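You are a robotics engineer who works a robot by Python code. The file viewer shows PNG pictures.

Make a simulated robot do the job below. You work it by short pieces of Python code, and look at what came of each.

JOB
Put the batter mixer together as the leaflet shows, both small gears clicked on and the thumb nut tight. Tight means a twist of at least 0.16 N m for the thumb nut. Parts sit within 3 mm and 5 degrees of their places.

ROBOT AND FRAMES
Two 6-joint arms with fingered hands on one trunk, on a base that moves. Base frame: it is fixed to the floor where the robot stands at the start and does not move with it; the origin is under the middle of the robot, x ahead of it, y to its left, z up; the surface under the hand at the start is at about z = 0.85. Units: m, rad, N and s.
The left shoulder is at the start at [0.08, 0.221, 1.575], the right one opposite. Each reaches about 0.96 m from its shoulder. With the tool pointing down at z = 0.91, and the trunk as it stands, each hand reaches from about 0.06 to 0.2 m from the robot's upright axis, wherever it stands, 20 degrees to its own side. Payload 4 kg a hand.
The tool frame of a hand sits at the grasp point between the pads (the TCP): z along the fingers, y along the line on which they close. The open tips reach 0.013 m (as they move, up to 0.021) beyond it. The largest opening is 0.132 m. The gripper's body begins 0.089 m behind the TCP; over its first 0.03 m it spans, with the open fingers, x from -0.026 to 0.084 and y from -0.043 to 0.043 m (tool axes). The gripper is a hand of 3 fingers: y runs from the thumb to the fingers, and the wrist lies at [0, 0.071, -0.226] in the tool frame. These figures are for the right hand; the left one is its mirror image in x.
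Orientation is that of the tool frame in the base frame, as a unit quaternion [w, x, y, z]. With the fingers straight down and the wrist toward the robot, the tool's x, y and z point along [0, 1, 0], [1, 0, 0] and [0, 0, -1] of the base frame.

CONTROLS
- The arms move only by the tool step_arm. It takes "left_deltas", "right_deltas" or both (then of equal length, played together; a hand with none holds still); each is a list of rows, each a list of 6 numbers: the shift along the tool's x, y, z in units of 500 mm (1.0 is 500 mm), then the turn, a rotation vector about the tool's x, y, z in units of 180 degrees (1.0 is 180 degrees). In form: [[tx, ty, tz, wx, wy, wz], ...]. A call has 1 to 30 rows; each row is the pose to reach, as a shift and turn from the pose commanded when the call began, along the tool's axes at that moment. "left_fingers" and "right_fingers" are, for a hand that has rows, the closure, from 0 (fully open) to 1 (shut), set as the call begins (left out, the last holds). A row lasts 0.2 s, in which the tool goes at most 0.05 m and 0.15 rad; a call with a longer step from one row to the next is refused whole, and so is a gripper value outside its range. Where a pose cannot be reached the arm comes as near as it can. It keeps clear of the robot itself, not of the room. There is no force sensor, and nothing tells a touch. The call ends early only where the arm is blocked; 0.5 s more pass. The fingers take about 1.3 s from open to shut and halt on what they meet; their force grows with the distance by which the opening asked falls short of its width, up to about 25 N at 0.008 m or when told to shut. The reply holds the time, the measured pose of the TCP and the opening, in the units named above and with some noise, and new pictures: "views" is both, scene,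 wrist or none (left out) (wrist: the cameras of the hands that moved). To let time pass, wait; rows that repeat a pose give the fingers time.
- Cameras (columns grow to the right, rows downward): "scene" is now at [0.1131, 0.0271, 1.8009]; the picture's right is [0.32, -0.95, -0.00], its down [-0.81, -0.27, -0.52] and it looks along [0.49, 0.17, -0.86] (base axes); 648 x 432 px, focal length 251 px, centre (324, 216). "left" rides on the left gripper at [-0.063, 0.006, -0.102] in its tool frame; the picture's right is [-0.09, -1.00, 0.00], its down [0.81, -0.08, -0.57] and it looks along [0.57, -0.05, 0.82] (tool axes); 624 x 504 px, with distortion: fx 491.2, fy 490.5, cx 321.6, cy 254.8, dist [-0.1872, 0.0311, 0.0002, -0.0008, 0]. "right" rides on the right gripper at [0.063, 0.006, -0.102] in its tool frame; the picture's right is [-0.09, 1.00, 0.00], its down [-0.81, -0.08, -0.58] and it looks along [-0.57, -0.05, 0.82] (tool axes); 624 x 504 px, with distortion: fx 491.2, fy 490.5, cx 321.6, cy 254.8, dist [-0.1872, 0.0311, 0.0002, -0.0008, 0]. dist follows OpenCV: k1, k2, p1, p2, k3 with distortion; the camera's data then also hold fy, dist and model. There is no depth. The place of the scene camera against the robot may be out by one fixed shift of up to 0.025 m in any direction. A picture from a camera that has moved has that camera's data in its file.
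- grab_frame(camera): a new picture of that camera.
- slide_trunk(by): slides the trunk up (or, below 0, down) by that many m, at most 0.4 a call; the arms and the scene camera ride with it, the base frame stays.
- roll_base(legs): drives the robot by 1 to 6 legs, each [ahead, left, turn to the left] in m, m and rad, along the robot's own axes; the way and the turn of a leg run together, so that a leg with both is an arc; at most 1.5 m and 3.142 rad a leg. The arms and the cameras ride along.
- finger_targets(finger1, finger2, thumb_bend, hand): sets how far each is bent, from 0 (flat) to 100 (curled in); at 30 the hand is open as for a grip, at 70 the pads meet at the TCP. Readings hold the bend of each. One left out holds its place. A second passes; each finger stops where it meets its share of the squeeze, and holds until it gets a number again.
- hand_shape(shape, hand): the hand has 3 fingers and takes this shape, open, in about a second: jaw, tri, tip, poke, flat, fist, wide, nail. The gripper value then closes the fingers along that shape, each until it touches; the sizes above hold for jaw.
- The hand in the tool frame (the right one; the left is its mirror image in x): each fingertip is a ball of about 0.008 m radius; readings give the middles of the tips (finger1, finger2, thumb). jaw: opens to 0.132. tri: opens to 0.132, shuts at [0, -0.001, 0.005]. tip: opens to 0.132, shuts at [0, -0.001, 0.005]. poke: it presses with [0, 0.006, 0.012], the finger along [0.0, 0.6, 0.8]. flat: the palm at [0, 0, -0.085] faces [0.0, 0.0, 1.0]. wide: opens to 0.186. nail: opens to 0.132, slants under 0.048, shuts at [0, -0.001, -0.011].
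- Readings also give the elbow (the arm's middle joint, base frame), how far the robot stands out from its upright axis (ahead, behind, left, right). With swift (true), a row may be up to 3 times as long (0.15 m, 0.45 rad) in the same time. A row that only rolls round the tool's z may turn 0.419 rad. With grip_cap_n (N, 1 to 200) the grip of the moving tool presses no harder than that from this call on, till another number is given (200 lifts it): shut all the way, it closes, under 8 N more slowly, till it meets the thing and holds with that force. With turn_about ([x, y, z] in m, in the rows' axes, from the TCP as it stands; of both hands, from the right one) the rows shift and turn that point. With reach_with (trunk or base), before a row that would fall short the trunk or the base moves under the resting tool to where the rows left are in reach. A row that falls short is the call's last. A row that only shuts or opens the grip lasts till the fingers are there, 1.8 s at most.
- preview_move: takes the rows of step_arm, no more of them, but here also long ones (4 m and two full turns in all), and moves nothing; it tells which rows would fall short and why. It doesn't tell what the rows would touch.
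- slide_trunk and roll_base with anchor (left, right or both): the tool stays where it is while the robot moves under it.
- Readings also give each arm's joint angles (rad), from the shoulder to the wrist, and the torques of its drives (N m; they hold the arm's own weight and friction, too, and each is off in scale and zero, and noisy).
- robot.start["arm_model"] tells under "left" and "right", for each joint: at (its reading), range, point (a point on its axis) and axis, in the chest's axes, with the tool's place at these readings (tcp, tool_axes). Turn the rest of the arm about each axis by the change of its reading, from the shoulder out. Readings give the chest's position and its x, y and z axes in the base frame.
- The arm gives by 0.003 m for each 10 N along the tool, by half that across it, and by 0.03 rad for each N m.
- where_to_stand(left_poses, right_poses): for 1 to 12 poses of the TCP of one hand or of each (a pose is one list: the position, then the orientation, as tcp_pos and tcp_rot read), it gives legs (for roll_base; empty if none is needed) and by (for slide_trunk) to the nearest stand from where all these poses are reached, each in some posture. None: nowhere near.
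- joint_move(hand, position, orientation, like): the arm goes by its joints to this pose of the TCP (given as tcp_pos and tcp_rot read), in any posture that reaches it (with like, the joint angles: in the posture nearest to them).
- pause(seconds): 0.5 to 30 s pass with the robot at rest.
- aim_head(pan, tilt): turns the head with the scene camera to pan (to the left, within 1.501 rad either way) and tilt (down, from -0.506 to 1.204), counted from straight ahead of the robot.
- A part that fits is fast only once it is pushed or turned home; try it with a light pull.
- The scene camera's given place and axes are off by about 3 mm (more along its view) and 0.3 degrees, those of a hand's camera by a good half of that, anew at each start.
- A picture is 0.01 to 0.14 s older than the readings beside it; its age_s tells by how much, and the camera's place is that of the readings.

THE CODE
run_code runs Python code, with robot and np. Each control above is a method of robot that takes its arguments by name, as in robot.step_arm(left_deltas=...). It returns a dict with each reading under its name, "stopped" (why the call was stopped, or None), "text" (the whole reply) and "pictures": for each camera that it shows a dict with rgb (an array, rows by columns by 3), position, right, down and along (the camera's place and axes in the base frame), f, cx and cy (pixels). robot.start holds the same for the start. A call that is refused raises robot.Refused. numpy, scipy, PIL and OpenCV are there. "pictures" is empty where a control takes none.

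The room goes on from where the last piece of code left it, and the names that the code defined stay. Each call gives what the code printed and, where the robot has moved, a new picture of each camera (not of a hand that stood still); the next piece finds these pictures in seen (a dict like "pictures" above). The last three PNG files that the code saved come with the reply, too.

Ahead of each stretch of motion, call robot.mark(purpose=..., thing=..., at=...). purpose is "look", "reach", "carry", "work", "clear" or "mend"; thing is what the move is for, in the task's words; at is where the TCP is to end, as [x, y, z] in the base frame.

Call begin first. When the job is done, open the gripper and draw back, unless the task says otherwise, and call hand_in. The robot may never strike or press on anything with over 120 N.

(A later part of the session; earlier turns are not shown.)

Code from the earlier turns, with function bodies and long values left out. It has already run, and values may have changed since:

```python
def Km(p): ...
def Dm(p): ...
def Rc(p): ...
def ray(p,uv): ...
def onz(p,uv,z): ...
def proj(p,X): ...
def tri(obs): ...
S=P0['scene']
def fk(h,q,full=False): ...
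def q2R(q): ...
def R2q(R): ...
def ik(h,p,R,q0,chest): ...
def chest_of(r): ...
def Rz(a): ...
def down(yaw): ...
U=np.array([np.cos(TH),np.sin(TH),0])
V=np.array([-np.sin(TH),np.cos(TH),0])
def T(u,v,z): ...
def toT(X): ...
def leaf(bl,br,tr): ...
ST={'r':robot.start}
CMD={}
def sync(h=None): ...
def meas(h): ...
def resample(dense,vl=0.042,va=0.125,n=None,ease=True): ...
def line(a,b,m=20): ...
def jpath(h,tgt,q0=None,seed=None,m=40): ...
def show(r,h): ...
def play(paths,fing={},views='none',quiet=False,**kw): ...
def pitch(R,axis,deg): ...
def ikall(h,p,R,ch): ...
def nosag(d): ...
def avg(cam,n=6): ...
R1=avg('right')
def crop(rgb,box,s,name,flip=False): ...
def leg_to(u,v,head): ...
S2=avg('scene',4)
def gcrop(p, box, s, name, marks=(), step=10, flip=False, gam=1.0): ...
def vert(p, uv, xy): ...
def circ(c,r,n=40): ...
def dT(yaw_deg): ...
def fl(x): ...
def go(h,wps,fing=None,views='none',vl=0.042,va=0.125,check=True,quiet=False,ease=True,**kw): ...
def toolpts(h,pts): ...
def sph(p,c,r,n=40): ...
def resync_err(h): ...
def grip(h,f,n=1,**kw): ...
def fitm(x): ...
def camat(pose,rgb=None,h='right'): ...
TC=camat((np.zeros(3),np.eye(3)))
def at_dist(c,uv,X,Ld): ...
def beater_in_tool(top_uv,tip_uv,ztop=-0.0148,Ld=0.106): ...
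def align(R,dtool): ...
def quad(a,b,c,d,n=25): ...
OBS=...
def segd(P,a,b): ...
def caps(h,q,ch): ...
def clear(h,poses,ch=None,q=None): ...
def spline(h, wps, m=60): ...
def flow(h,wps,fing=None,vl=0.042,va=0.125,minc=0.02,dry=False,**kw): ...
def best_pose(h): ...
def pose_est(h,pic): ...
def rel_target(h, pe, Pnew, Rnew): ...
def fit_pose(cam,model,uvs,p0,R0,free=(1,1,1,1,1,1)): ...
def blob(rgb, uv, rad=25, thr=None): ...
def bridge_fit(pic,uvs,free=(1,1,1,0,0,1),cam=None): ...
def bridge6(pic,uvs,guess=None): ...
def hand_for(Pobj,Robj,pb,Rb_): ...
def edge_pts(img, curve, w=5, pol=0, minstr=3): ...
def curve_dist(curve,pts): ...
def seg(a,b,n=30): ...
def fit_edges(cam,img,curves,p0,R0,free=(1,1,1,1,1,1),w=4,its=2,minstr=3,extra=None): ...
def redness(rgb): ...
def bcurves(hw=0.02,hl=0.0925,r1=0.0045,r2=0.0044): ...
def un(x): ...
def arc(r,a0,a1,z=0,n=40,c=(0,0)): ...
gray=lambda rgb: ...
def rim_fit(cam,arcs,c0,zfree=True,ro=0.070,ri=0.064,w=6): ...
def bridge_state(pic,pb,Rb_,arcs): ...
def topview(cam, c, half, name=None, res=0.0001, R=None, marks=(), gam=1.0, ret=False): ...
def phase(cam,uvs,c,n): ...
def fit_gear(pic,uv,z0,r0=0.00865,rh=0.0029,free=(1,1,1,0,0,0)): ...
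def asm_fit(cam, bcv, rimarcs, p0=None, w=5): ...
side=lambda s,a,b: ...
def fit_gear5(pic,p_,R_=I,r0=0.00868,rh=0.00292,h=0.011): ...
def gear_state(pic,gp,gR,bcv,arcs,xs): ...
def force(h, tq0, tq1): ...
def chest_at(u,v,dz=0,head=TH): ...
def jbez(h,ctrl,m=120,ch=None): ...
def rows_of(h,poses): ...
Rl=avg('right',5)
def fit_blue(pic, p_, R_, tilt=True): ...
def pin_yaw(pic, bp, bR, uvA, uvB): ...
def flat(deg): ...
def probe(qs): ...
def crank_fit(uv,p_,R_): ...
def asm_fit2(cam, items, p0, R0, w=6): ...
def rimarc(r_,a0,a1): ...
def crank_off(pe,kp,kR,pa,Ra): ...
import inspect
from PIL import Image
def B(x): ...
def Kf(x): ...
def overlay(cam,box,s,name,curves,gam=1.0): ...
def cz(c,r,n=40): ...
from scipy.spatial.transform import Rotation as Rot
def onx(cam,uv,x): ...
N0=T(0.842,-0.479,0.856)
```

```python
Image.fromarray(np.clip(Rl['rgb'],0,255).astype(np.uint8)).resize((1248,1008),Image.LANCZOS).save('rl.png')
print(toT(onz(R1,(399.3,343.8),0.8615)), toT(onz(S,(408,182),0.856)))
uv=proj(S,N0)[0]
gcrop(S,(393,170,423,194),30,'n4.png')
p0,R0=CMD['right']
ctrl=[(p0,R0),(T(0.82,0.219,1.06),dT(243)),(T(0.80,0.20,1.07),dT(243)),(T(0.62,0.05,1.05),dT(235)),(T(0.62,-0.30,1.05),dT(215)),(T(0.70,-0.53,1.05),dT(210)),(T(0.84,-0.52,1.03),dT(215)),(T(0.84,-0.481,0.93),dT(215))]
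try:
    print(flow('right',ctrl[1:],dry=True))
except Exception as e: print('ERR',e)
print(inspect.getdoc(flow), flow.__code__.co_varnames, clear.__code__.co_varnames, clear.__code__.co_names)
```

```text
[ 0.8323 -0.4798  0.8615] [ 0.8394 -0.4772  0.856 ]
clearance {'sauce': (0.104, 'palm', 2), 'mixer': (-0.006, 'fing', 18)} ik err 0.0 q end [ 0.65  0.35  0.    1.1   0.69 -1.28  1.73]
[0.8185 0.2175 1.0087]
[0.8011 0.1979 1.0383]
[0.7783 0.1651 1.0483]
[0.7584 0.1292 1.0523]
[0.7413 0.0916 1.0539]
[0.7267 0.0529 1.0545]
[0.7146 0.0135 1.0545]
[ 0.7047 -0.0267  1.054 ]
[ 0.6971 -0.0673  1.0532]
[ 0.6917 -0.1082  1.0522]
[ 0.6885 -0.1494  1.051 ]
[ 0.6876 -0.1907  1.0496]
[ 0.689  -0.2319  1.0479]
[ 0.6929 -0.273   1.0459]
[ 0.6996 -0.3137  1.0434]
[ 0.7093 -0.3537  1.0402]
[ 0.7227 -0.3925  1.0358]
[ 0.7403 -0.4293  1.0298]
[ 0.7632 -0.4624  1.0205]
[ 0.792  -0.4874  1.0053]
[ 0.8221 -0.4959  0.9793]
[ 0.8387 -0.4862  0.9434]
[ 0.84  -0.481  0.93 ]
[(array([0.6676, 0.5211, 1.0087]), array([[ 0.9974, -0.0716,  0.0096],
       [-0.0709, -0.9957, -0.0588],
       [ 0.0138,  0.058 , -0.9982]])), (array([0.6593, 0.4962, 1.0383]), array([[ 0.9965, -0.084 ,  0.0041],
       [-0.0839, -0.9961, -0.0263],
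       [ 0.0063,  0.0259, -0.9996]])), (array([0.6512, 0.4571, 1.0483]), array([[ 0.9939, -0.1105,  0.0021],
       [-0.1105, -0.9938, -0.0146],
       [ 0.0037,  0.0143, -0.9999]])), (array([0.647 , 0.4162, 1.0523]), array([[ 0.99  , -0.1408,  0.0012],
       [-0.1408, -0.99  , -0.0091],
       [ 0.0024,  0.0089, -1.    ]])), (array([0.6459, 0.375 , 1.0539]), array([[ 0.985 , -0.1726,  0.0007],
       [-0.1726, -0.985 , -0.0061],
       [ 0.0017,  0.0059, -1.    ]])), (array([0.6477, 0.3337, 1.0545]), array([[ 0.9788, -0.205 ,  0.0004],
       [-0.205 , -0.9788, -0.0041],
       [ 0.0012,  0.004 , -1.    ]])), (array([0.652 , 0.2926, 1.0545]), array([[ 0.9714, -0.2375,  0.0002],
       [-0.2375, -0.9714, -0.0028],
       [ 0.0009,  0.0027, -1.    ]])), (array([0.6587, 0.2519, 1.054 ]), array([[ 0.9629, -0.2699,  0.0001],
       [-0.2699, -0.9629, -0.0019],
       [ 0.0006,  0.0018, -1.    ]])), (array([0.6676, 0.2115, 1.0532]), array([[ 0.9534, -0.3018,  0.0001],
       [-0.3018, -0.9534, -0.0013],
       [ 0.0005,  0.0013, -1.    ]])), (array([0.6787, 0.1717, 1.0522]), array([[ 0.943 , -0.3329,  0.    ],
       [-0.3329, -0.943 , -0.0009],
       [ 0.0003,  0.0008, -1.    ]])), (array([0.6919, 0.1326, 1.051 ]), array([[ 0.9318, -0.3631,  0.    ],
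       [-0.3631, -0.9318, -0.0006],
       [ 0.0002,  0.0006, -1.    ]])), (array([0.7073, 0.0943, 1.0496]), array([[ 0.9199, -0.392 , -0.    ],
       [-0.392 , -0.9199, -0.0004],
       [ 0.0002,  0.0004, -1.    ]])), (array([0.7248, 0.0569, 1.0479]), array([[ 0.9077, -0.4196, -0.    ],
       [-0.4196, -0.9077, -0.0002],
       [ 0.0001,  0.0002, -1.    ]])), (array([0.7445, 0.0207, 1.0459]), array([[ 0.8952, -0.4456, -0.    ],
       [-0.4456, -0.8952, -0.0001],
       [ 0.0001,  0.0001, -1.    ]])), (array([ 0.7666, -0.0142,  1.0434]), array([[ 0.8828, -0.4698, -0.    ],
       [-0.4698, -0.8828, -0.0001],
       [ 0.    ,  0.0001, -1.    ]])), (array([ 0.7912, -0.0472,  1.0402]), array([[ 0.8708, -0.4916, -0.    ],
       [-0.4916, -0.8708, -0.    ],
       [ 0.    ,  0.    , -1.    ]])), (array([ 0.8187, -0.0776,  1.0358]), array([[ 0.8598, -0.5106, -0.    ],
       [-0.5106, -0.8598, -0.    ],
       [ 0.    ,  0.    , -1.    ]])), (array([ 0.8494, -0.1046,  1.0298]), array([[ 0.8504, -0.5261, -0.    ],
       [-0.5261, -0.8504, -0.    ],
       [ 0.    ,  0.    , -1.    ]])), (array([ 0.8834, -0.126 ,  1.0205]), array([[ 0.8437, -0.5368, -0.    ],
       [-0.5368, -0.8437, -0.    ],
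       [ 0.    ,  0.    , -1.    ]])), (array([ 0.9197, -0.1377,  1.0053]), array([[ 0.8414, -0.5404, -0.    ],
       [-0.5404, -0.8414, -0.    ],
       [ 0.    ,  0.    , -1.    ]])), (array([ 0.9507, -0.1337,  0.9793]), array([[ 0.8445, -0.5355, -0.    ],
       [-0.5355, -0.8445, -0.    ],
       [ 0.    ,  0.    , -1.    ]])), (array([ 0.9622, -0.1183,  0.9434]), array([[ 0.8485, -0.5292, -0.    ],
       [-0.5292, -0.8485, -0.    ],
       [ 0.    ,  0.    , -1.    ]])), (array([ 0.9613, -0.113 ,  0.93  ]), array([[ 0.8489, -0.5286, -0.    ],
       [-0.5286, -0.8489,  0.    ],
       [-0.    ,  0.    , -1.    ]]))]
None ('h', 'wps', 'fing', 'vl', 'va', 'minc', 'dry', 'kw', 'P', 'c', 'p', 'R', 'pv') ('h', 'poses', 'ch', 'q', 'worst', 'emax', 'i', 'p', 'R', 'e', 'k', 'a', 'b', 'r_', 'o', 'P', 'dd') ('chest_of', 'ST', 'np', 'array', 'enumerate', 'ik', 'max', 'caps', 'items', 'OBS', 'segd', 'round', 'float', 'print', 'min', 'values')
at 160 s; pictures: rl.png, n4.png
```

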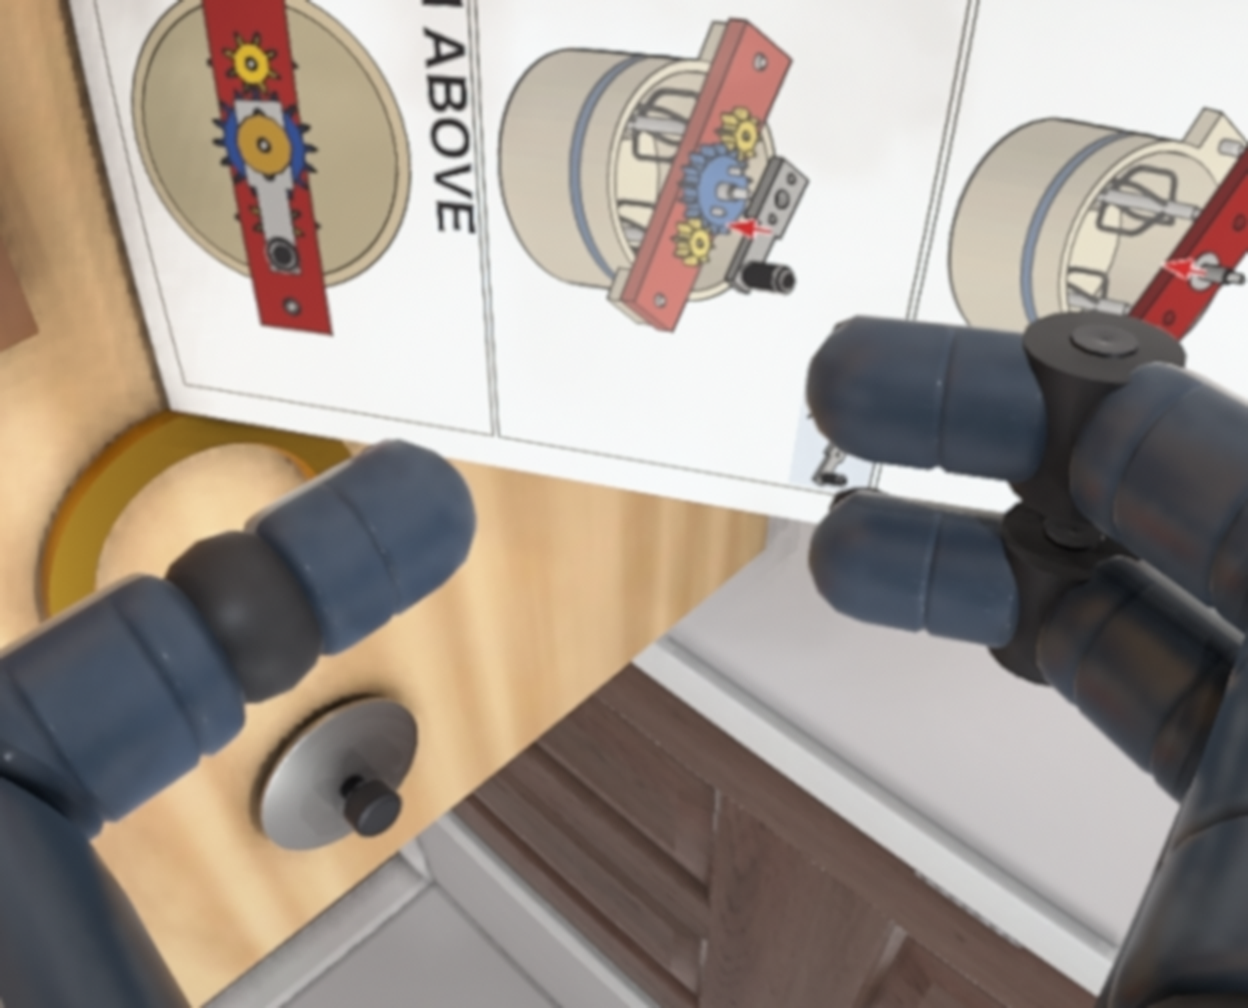

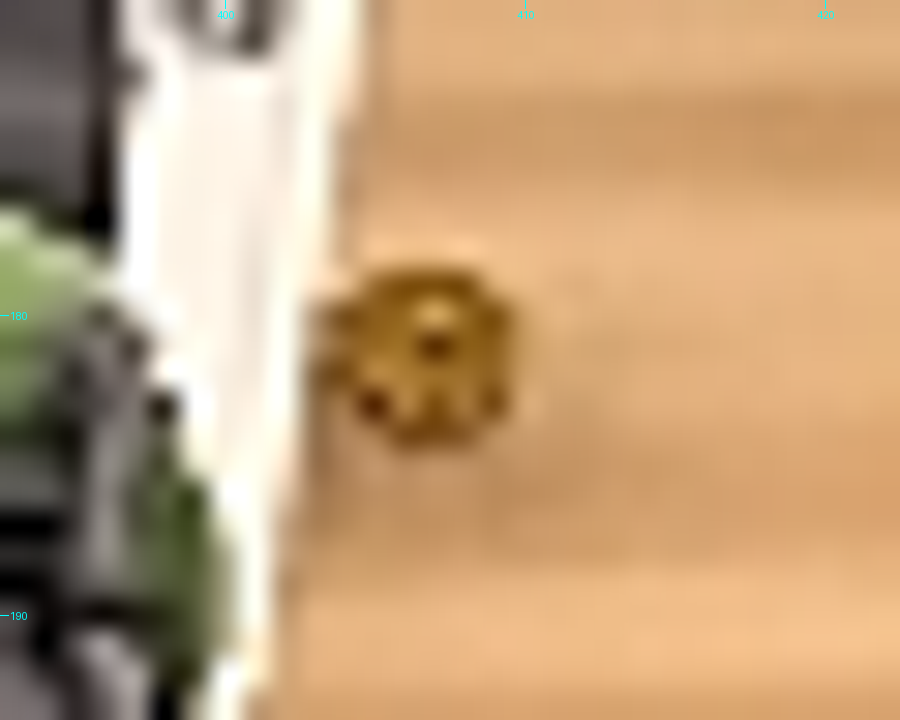

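```python
import io,contextlib
def dry(h,ctrl,show=False,**kw):
    b=io.StringIO()
    with contextlib.redirect_stdout(b):
        P=flow(h,ctrl,dry=True,**kw)
    L=b.getvalue().split('\n')
    print(L[0],len(P))
    if show: print('\n'.join(L[1:]))
    return P
def qtrace(h,P,q=None):
    ch=chest_of(ST['r']); q=np.array(ST['r'][h+'_joint angles']) if q is None else q
    out=[]
    for p,R in P:
        q,e=ik(h,p,R,q,ch); out.append(q.copy())
    return np.array(out)
print(OBS.keys(), [ (k,np.round([toT(x) for x in [v.min(0),v.max(0)]],3).tolist()) for k,v in OBS.items()] if False else '')
Nh=T(0.836,-0.480,0.925)
for c3,c4,c5 in [((0.62,-0.42),(0.68,-0.60),(0.84,-0.54)),((0.62,-0.45),(0.66,-0.64),(0.84,-0.56)),((0.60,-0.45),(0.70,-0.66),(0.83,-0.55))]:
    ctrl=[(T(0.82,0.219,1.07),dT(243)),(T(0.80,0.20,1.07),dT(243)),(T(0.62,0.05,1.05),dT(235)),(T(*c3,1.04),dT(210)),(T(*c4,1.02),dT(205)),(T(*c5,0.99),dT(210)),(Nh,dT(210))]
    P=dry('right',ctrl)
    Q=qtrace('right',P); print(Q.min(0).round(2),Q.max(0).round(2))
```

```text
dict_keys(['sauce', 'mixer']) 
clearance {'sauce': (0.106, 'palm', 2), 'mixer': (0.013, 'fing', 18)} ik err 0.0 q end [ 0.64  0.32  0.    1.13  0.68 -1.22  1.8 ] 24
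[-0.77 -0.34  0.    1.08  0.21 -1.6   1.8 ] [ 0.8   0.52  0.    2.19  0.68 -0.99  2.82]
clearance {'sauce': (0.107, 'palm', 2), 'mixer': (0.027, 'fing', 18)} ik err 0.0 q end [ 0.64  0.32  0.    1.13  0.68 -1.22  1.8 ] 25
[-0.77 -0.34  0.    1.08  0.22 -1.63  1.8 ] [ 0.84  0.52  0.    2.2   0.68 -0.99  2.81]
clearance {'sauce': (0.106, 'palm', 2), 'mixer': (0.024, 'fing', 18)} ik err 0.0 q end [ 0.64  0.32  0.    1.13  0.68 -1.22  1.8 ] 25
[-0.77 -0.34  0.    1.08  0.21 -1.63  1.8 ] [ 0.84  0.52  0.    2.2   0.68 -0.99  2.81]
at 160 s; pictures: none, as the robot has not moved
```

```python
ctrl=[(T(0.8205,0.2175,1.05),dT(243)),(T(0.8205,0.2175,1.07),dT(243)),(T(0.80,0.21,1.07),dT(243)),(T(0.64,0.10,1.05),dT(236)),(T(0.62,-0.20,1.05),dT(220)),(T(0.62,-0.50,1.04),dT(208)),(T(0.66,-0.66,1.02),dT(205)),(T(0.83,-0.56,0.99),dT(210)),(Nh,dT(210))]
P=dry('right',ctrl,show=True)
Q=qtrace('right',P); print(Q.min(0).round(2),Q.max(0).round(2))
print(clear('right',[(T(0.836,-0.480,0.865),dT(210))],q=Q[-1]))
```

```text
clearance {'sauce': (0.104, 'palm', 2), 'mixer': (0.03, 'palm', 25)} ik err 0.0 q end [ 0.64  0.32  0.    1.13  0.68 -1.22  1.8 ] 26
[0.8198 0.2183 1.0087]
[0.8096 0.2088 1.0454]
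[0.7848 0.1783 1.0559]
[0.7631 0.1435 1.0579]
[0.7446 0.1068 1.0578]
[0.7285 0.069  1.0569]
[0.7145 0.0304 1.0556]
[ 0.7025 -0.0089  1.0541]
[ 0.6921 -0.0486  1.0524]
[ 0.6834 -0.0887  1.0505]
[ 0.6762 -0.1292  1.0486]
[ 0.6706 -0.1698  1.0465]
[ 0.6664 -0.2106  1.0442]
[ 0.664  -0.2516  1.0417]
[ 0.6631 -0.2926  1.039 ]
[ 0.6642 -0.3335  1.0359]
[ 0.6675 -0.3743  1.0324]
[ 0.6734 -0.4148  1.0282]
[ 0.6828 -0.4544  1.0231]
[ 0.6971 -0.4923  1.0164]
[ 0.7192 -0.5255  1.007 ]
[ 0.7514 -0.5456  0.9931]
[ 0.7875 -0.5421  0.9752]
[ 0.8163 -0.5209  0.9557]
[ 0.8337 -0.4912  0.9337]
[ 0.836 -0.48   0.925]

[-0.77 -0.39  0.    1.08  0.2  -1.67  1.79] [ 0.89  0.52  0.    2.24  0.69 -0.99  2.84]
clearance {'sauce': (0.536, 'upper', 0), 'mixer': (0.038, 'palm', 0)} ik err 0.0 q end [ 0.64  0.4   0.    0.82  0.75 -1.05  1.64]
0.038
at 160 s; pictures: none, as the robot has not moved
```

```python
Nh=T(0.836,-0.481,0.915)
ctrl=[(T(0.8205,0.2175,1.05),dT(243)),(T(0.8205,0.2175,1.07),dT(243)),(T(0.80,0.21,1.07),dT(243)),(T(0.65,0.10,1.05),dT(236)),(T(0.65,-0.20,1.04),dT(220)),(T(0.63,-0.50,1.03),dT(208)),(T(0.66,-0.66,1.01),dT(205)),(T(0.83,-0.56,0.98),dT(210)),(Nh,dT(210))]
P=dry('right',ctrl); Q=qtrace('right',P); print(Q.min(0).round(2))
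robot.mark(purpose='reach',thing='thumb nut',at=list(T(0.836,-0.480,0.865)))
r=flow('right',ctrl,fing=0.70)
R59=avg('right',4)
```

```text
clearance {'sauce': (0.106, 'palm', 2), 'mixer': (0.033, 'palm', 25)} ik err 0.0 q end [ 0.65  0.33  0.    1.08  0.69 -1.19  1.78] 26
[-0.77 -0.36  0.    1.07  0.21 -1.64  1.77]
clearance {'sauce': (0.106, 'palm', 2), 'mixer': (0.033, 'palm', 25)} ik err 0.0 q end [ 0.65  0.33  0.    1.08  0.69 -1.19  1.78]
right T [ 0.8368 -0.4828  0.9138] err mm [ 0.7723 -1.8467 -1.2   ] rot err [-0.07  0.15  0.29] gap 0.0383 q [0.649, 0.323, 0.0, 1.093, 0.691, -1.201, 1.773] stopped None
at 167 s; pictures: scene, right
```

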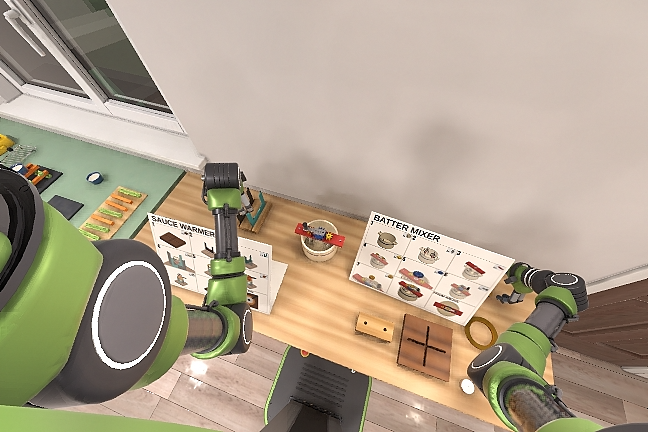

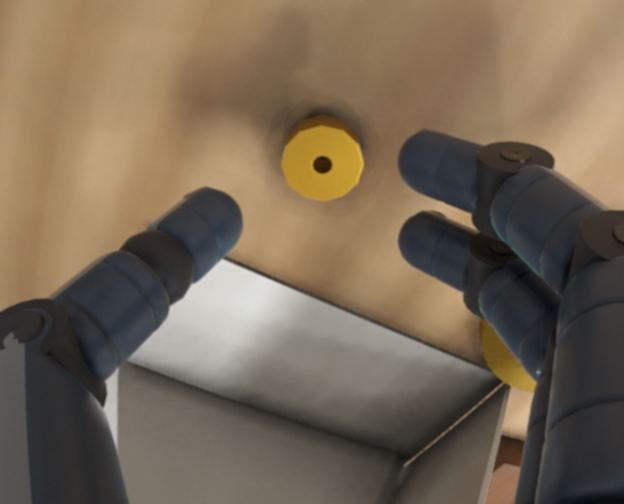

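```python
pe59=pose_est('right',R59); c59=camat(pe59,R59['rgb'],'right')
gcrop(R59,(268,100,378,210),10,'r59.png')
for z in (0.8605,0.8615,0.8625):
    c=onz(c59,(322.3,164.3),z); print(z,toT(c), np.linalg.norm(onz(c59,(281,164),z)-onz(c59,(363.5,164),z)), pe59[1].T@(c-pe59[0]))
```

```text
0.8605 [ 0.833  -0.4757  0.8605] 0.02838100626197844 [-0.0075 -0.0003  0.0527]
0.8615 [ 0.8332 -0.4762  0.8615] 0.028198009833216908 [-0.007  -0.0003  0.0517]
0.8625 [ 0.8334 -0.4766  0.8625] 0.02801501340445545 [-0.0065 -0.0002  0.0507]
at 167 s; pictures: r59.png
```

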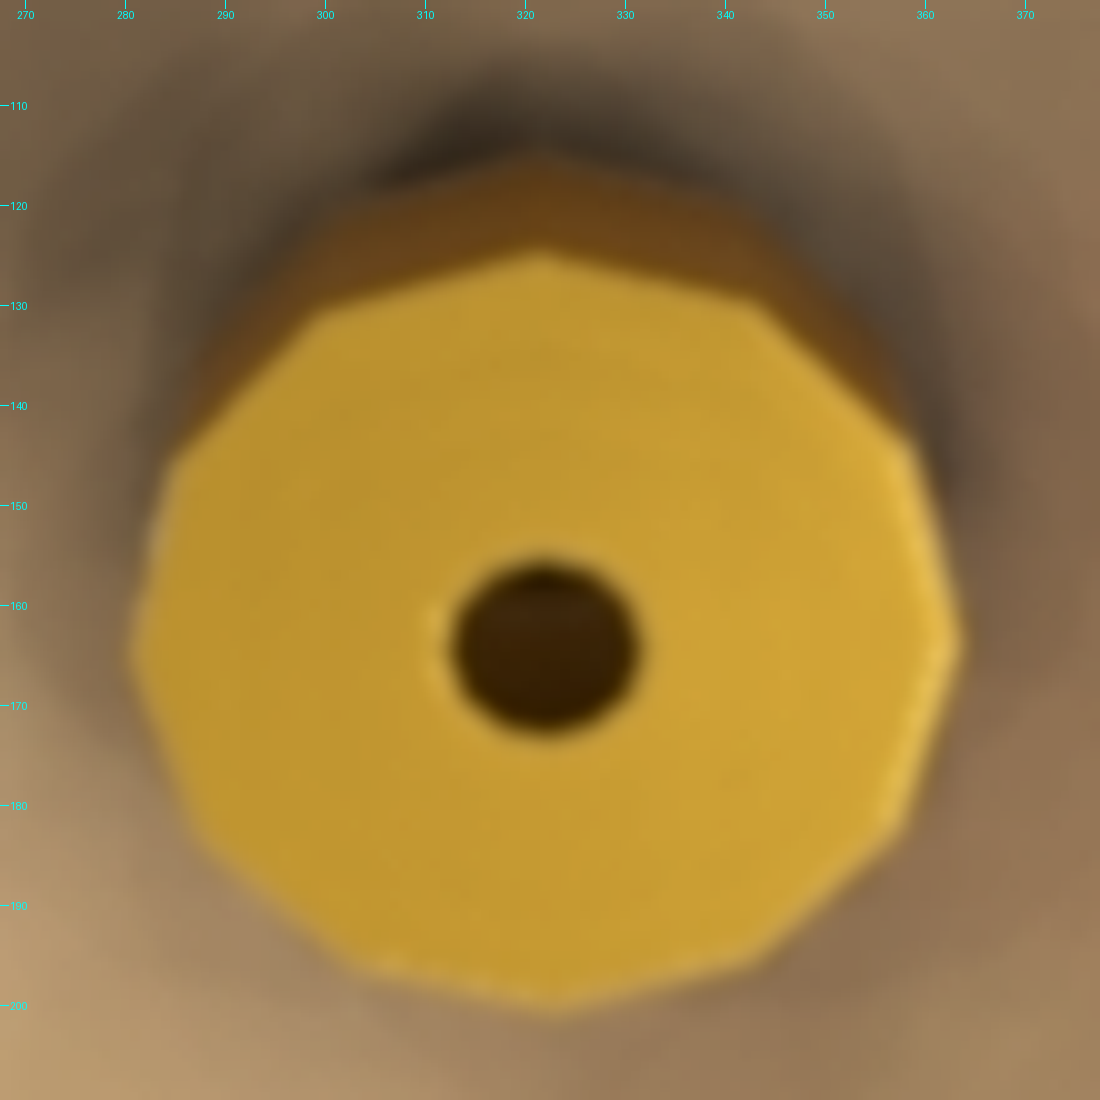

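```python
from scipy.optimize import least_squares
top=np.array([(321.5,124.3),(343,129.7),(358.5,144.3),(363.7,163.8),(357.5,182.5),(343,196),(323,201.2),(302.5,196.7),(287.3,184.3),(280.3,165.5),(284.7,145.7),(299.7,130.8)])
bot={0:(321.3,114.7),1:(341.5,119.7),11:(301,120.8)}
def nutv(c,r,a,z): 
    k=np.radians(a-30*np.arange(12)); return np.array([T(c[0]+r*np.cos(x),c[1]+r*np.sin(x),z) for x in k])
def f(x):
    e=[(proj(c59,nutv(x[:2],x[2],x[3],0.8505+x[4]))-top).ravel()]
    b=proj(c59,nutv(x[:2],x[2],x[3],0.8505))
    e+= [b[k]-np.array(v) for k,v in bot.items()]
    return np.concatenate(e)
s=least_squares(f,[0.833,-0.476,0.014,300,0.011],x_scale=[1e-3,1e-3,1e-3,1,1e-3]); print(s.x, np.abs(s.fun).max())
print(ST['r']['right_fingertips'])
print([ (round(np.degrees(np.arctan2(*( (pe59[1].T@(v-T(s.x[0],s.x[1],0.86)))[[1,0]]))),1)) for v in nutv(s.x[:2],s.x[2],s.x[3],0.86)])
```

```text
[  0.833   -0.4756   0.0144 296.1869   0.01  ] 0.4719001383217716
[[0.0116, 0.0278, 0.0051], [-0.0116, 0.0269, 0.0054], [0.0008, -0.0292, 0.0043]]
[np.float64(4.1), np.float64(34.1), np.float64(64.1), np.float64(94.1), np.float64(124.1), np.float64(154.1), np.float64(-175.9), np.float64(-145.9), np.float64(-115.9), np.float64(-85.9), np.float64(-55.9), np.float64(-25.9)]
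at 167 s; pictures: none, as the robot has not moved
```

```python
NUT=T(0.8330,-0.4756,0.8605)
Rg=dT(221)
pg=NUT-Rg@np.array([0,0.001,0]); pg[2]=0.8652
print(clear('right',[(pg,Rg)]))
pg_c=pg-0.5*(0.0008*U-0.0018*V)
robot.mark(purpose='reach',thing='thumb nut',at=list(pg))
r=go('right',[(pg_c+np.array([0,0,0.02]),Rg),(pg_c,Rg)],vl=0.02)
print(r['right_fingertips'])
R60=avg('right',4)
pe60=pose_est('right',R60); c60=camat(pe60,R60['rgb'],'right'); print(toT(pe60[0]))
gcrop(R60,(230,140,450,330),5,'r60.png')
```

```text
clearance {'sauce': (0.544, 'upper', 0), 'mixer': (0.036, 'palm', 0)} ik err 0.0 q end [ 0.64  0.43  0.    0.77  0.76 -1.15  1.48]
0.036
right T [ 0.8339 -0.4762  0.8647] err mm [ 0.5951 -2.164  -0.5   ] rot err [ 0.11 -0.03  0.03] gap 0.038 q [0.649, 0.417, 0.0, 0.794, 0.757, -1.171, 1.477] stopped None
[[0.0116, 0.0278, 0.0051], [-0.0116, 0.0269, 0.0054], [0.0008, -0.0292, 0.0043]]
[ 0.8344 -0.476   0.8648]
at 168 s; pictures: scene, right, r60.png
```

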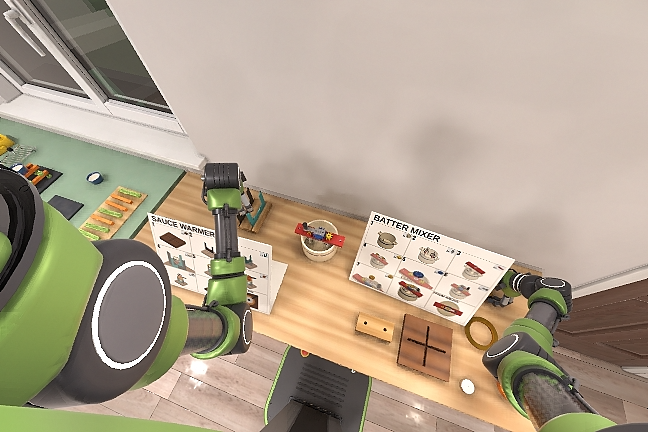

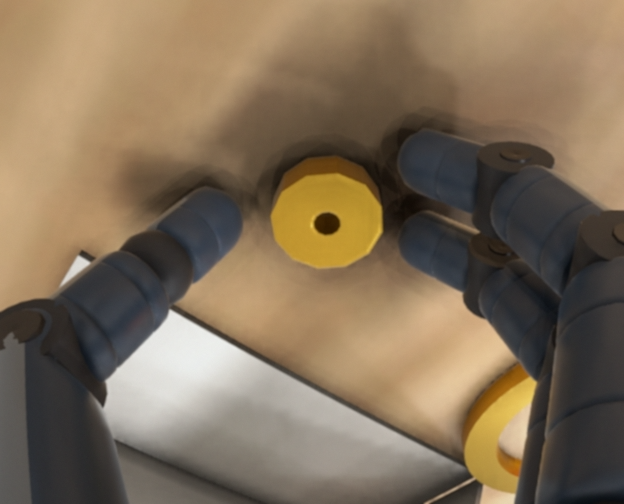

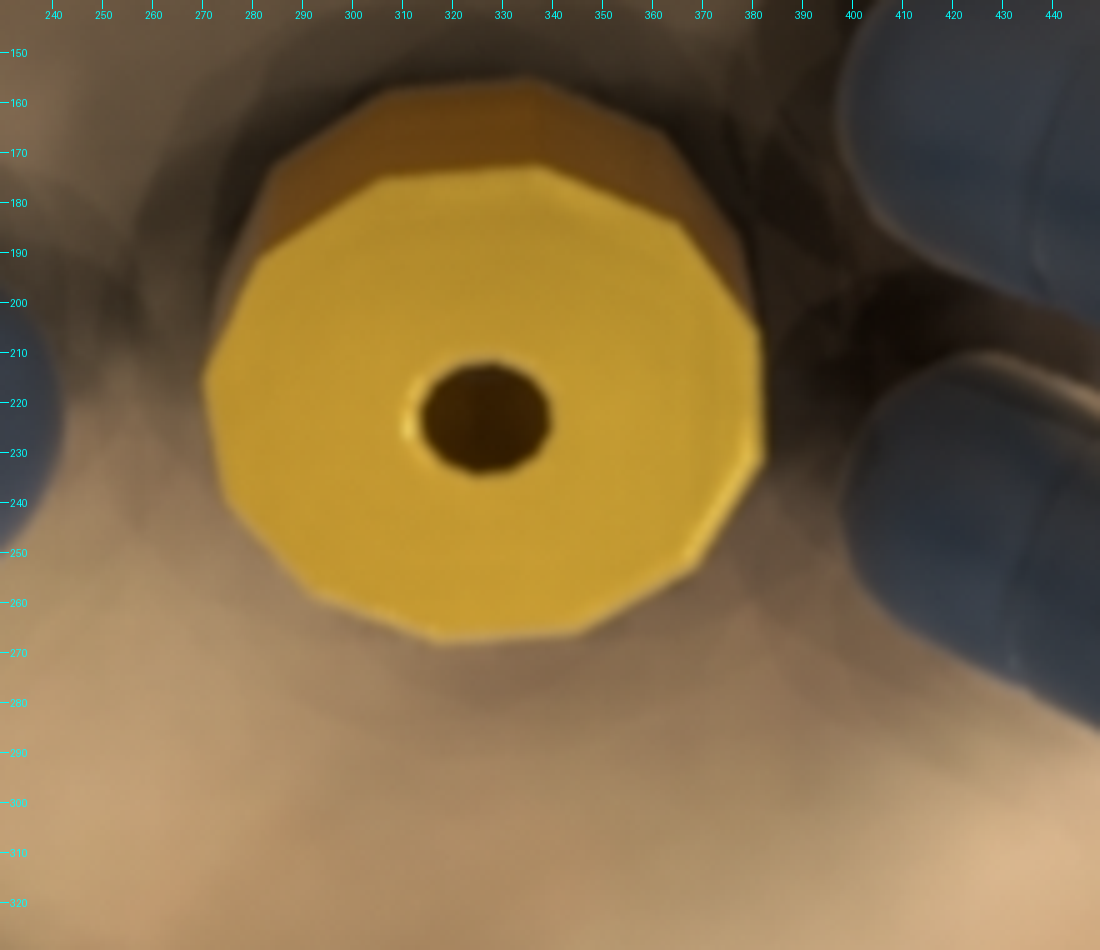

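```python
from scipy.ndimage import map_coordinates, gaussian_filter
RN=0.01435; HN=0.010; RB=0.0033
def nut_model(side_ids=()):
    a=np.radians(30*np.arange(13)); Vx=np.c_[RN*np.cos(a),RN*np.sin(a),0*a]
    P=[];Tn=[];kind=[]
    for k in range(12):
        for t in np.linspace(0.2,0.8,6):
            P.append(Vx[k]*(1-t)+Vx[k+1]*t); Tn.append(Vx[k+1]-Vx[k]); kind.append(0)
            P.append(Vx[k]*(1-t)+Vx[k+1]*t+[0,0,HN]); Tn.append(Vx[k+1]-Vx[k]); kind.append(1)
    for b in np.linspace(0,2*np.pi,24,endpoint=False):
        P.append([RB*np.cos(b),RB*np.sin(b),0]); Tn.append([-np.sin(b),np.cos(b),0]); kind.append(2)
    Tn=np.array(Tn); Tn/=np.linalg.norm(Tn,axis=1)[:,None]
    return np.array(P),Tn,np.array(kind)
NP_,NT_,NK_=nut_model()
def nut_fit(rgb,c0,a0,tilt0=(0,0),w=5,its=3,free_tilt=True,name=None,bore=True,cam=None,bottom=True):
    cam=TC if cam is None else cam
    img=[gaussian_filter(rgb[...,i].astype(float),0.7) for i in range(3)]
    x=np.r_[np.array(c0)*1000,tilt0,a0].astype(float)
    def pose(x): return x[:3]/1000, Rot.from_rotvec(np.radians([x[3],x[4],0])).as_matrix()@Rot.from_euler('z',x[5],degrees=True).as_matrix()
    for it in range(its):
        c,R=pose(x); X=c+NP_@R.T
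        nrm=NP_.copy(); nrm[:,2]=0; nrm/=np.linalg.norm(nrm,axis=1)[:,None]
        v=cam['position']-X; v/=np.linalg.norm(v,axis=1)[:,None]
        vis=((NK_==0)|((NK_==2)&bore)|((NK_==1)&bottom&(np.sum((nrm@R.T)*v,1)>0.28)))
        idx=np.where(vis)[0]
        uv=proj(cam,X[idx]); t=proj(cam,X[idx]+1e-4*NT_[idx]@R.T)-uv; t/=np.linalg.norm(t,axis=1)[:,None]; n=np.c_[-t[:,1],t[:,0]]
        ww=w if it==0 else min(w,2.5)
        s=np.arange(-ww,ww+0.01,0.125); pts=uv[:,None]+s[None,:,None]*n[:,None]
        g=sum(np.gradient(map_coordinates(im,[pts[...,1],pts[...,0]],order=3,mode='nearest'),axis=1)**2 for im in img)**0.5*8
        k=g.argmax(1); ok=(k>0)&(k<len(s)-1)&(g.max(1)>4)
        tg=uv+s[k][:,None]*n
        def f(y):
            xx=x.copy()
            if free_tilt: xx=y
            else: xx[[0,1,2,5]]=y
            c,R=pose(xx); return np.sum((proj(cam,c+NP_[idx][ok]@R.T)-tg[ok])*n[ok],1)
        sol=least_squares(f,x if free_tilt else x[[0,1,2,5]],loss='soft_l1',f_scale=0.3)
        if free_tilt: x=sol.x
        else: x[[0,1,2,5]]=sol.x
    c,R=pose(x)
    print('nut top in tool mm',x[:3].round(2),'tilt',x[3:5].round(2),'turn',round(x[5],1),'res',round(np.median(np.abs(sol.fun)),2),ok.sum())
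    if name:
        u0=proj(cam,c)[0].astype(int); cc=dict(cam); cc['rgb']=rgb
        overlay(cc,(u0[0]-100,u0[1]-95,u0[0]+100,u0[1]+75),6,name,[(c+NP_[idx]@R.T,'red')],0.8)
    return x
x60=nut_fit(R60['rgb'],(0,0.001,0.004),15,name='o60.png')
x59=nut_fit(R59['rgb'],(-0.0075,-0.0003,0.0527),4)
print(pe60[0][2]-x60[2]/1000, pe59[0][2]-x59[2]/1000)
```

```text
nut top in tool mm [-0.91  1.36  2.77] tilt [-0.16  0.74] turn 14.8 res 0.13 113
nut top in tool mm [-7.49 -0.37 52.76] tilt [-0.27  0.28] turn 3.8 res 0.13 108
0.8619814596482435 0.8604510721925801
at 168 s; pictures: o60.png
```

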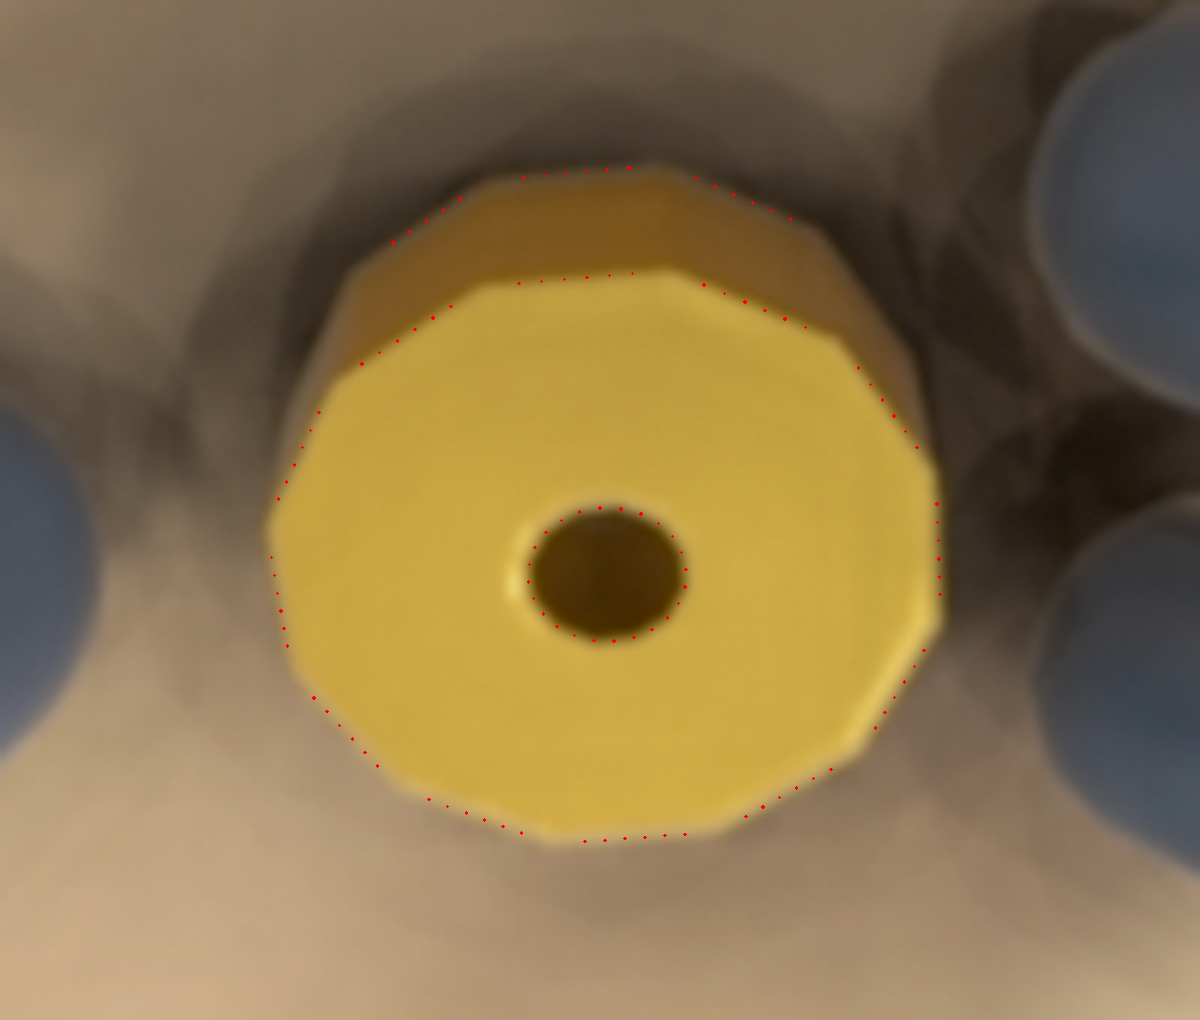

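```python
RN=0.01449; HN=0.0101; NP_,NT_,NK_=nut_model()
p,R=CMD['right']
p2=p+R@np.array([-0.001,0,0.0011])
r=play({'right':[(p2,R)]*2})
r=grip('right',1.0,9,grip_cap_n=5)
print(r['right_fingertips'])
R61=avg('right',3)
x61=nut_fit(R61['rgb'],(0,0.001,0.003),15,name='o61.png')
```

```text
right T [ 0.8332 -0.4738  0.8654] err mm [ 0.5244 -0.5434  1.3   ] rot err [ 0.11 -0.03  0.03] gap 0.0394 q [0.649, 0.414, 0.0, 0.799, 0.756, -1.171, 1.48] stopped None
right T [ 0.8332 -0.4734  0.8655] err mm [ 0.4973 -0.097   1.4   ] rot err [ 0.11 -0.03  0.03] gap 0.0189 q [0.649, 0.414, 0.0, 0.801, 0.757, -1.171, 1.48] stopped None
[[0.0118, 0.0194, 0.0049], [-0.0123, 0.0165, 0.0045], [0.0005, -0.018, 0.0042]]
nut top in tool mm [0.07 1.87 3.33] tilt [0.55 0.57] turn 16.0 res 0.12 107
at 171 s; pictures: scene, right, o61.png
```

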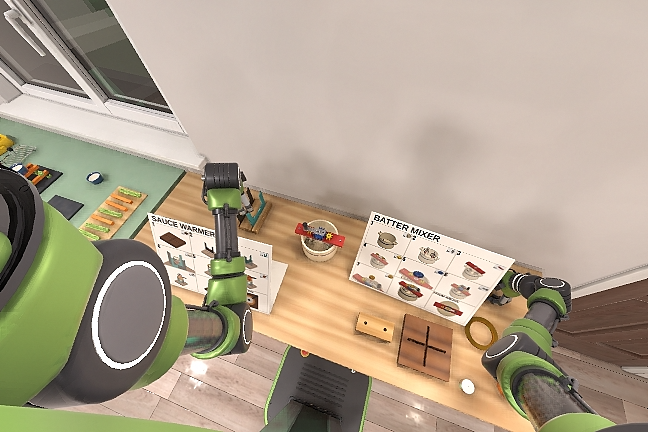

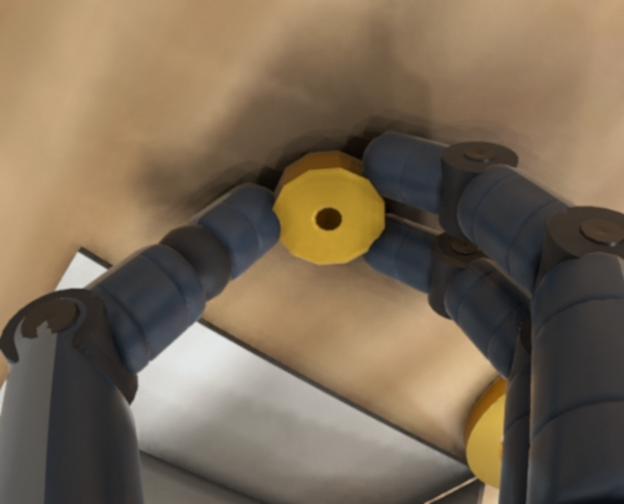

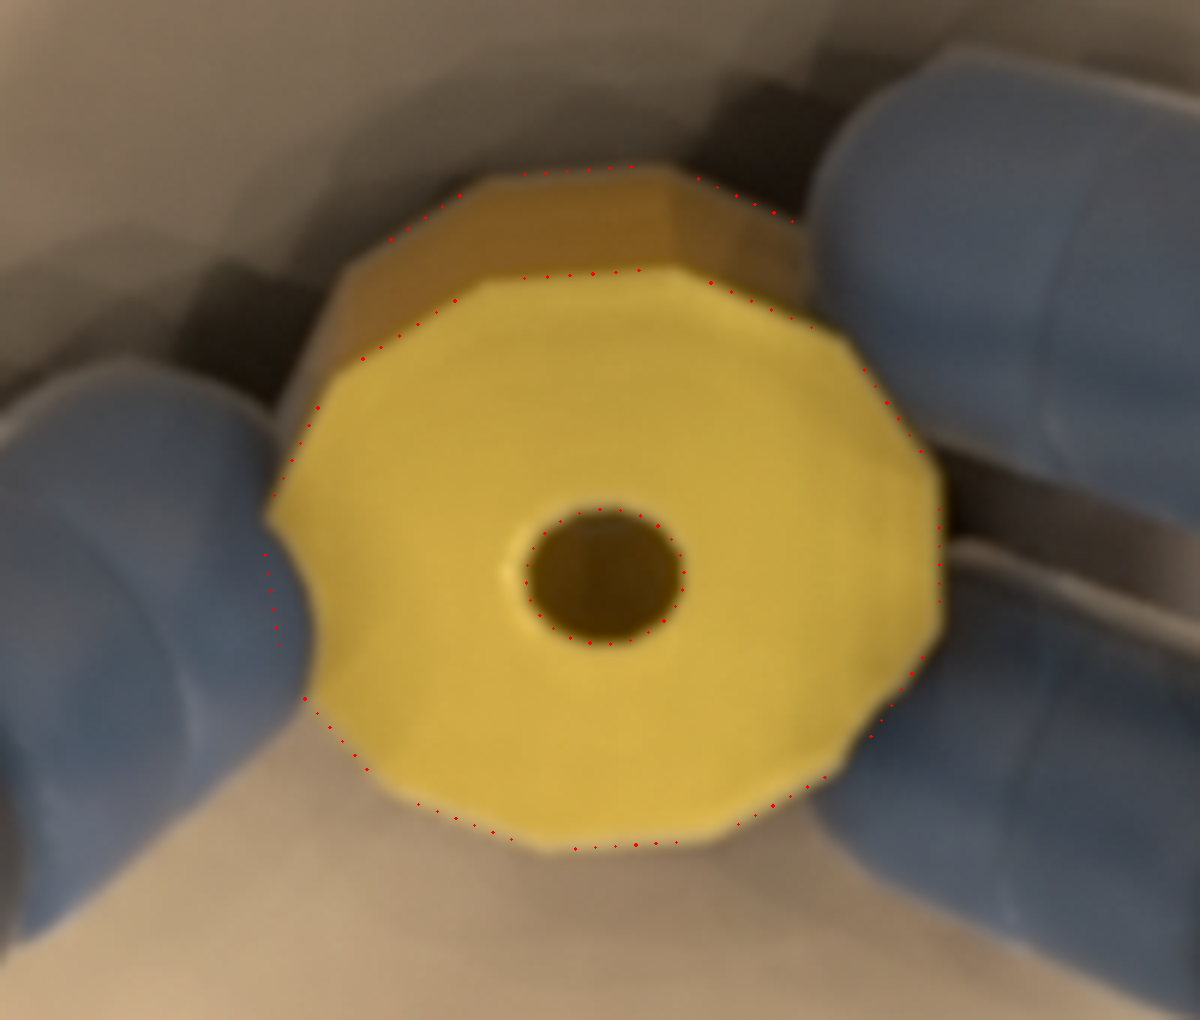

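```python
robot.mark(purpose='carry',thing='thumb nut',at=list(T(0.8206,0.1617,0.998)))
p,R=CMD['right']
r=play({'right':[(p+np.array([0,0,dz]),R) for dz in (0.003,0.008,0.016,0.026)]})
print(r['right_fingertips'])
R62=avg('right',3)
x62=nut_fit(R62['rgb'],x61[:3]/1000,x61[5],name='o62.png')
```

```text
right T [ 0.8336 -0.4743  0.8904] err mm [ 0.8667 -1.0155  0.3   ] rot err [ 0.22 -0.05  0.03] gap 0.0184 q [0.648, 0.367, 0.0, 0.955, 0.73, -1.25, 1.557] stopped None
[[0.0128, 0.0193, 0.0069], [-0.0123, 0.0165, 0.0045], [0.0005, -0.018, 0.0042]]
nut top in tool mm [-0.07  2.01  3.91] tilt [1.52 0.06] turn 16.8 res 0.13 106
at 172 s; pictures: scene, right, o62.png
```

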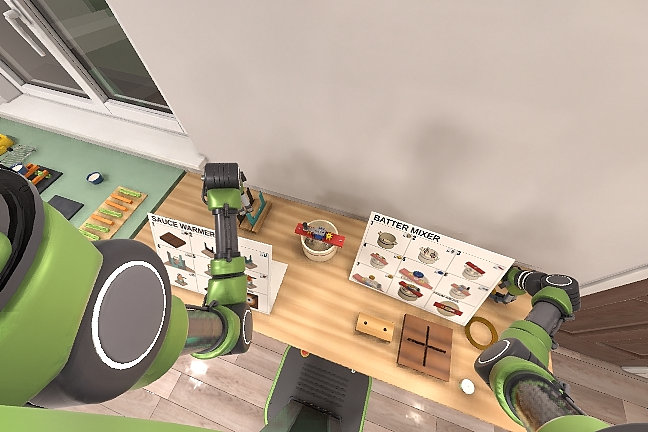

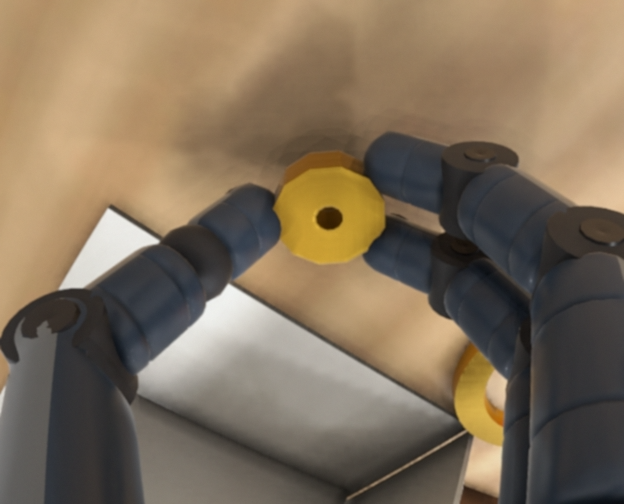

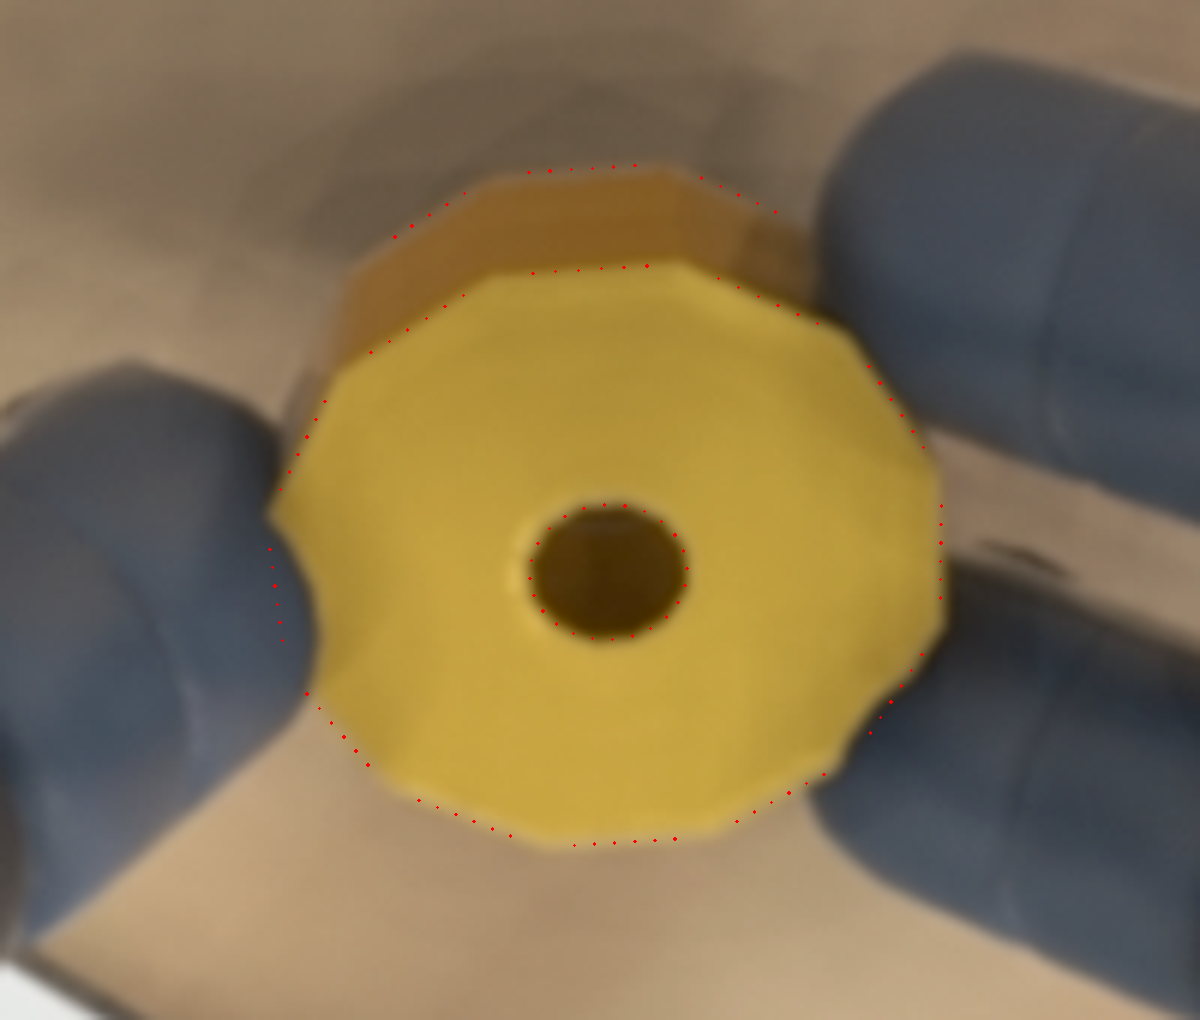

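```python
S62=avg('scene',6)
gcrop(S62,(170,150,400,280),5,'s62.png')
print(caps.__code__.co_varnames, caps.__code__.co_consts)
ch=chest_of(ST['r']); print(ch)
print(toT(np.array(ST['r']['right_elbow'])), toT(np.array(ST['r']['left_elbow'])), ST['r']['left_joint angles'])
```

```text
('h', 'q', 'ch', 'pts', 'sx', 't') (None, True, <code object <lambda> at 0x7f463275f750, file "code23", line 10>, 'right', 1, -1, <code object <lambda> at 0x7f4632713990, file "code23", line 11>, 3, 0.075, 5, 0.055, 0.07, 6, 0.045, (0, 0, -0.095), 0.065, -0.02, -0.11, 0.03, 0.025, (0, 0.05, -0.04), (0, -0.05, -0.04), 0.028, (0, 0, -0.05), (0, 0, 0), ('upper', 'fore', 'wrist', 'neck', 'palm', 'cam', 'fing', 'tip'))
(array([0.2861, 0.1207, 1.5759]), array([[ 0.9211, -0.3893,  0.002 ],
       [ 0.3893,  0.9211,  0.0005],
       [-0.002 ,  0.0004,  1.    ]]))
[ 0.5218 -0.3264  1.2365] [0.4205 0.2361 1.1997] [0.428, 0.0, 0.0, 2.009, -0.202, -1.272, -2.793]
at 172 s; pictures: s62.png
```

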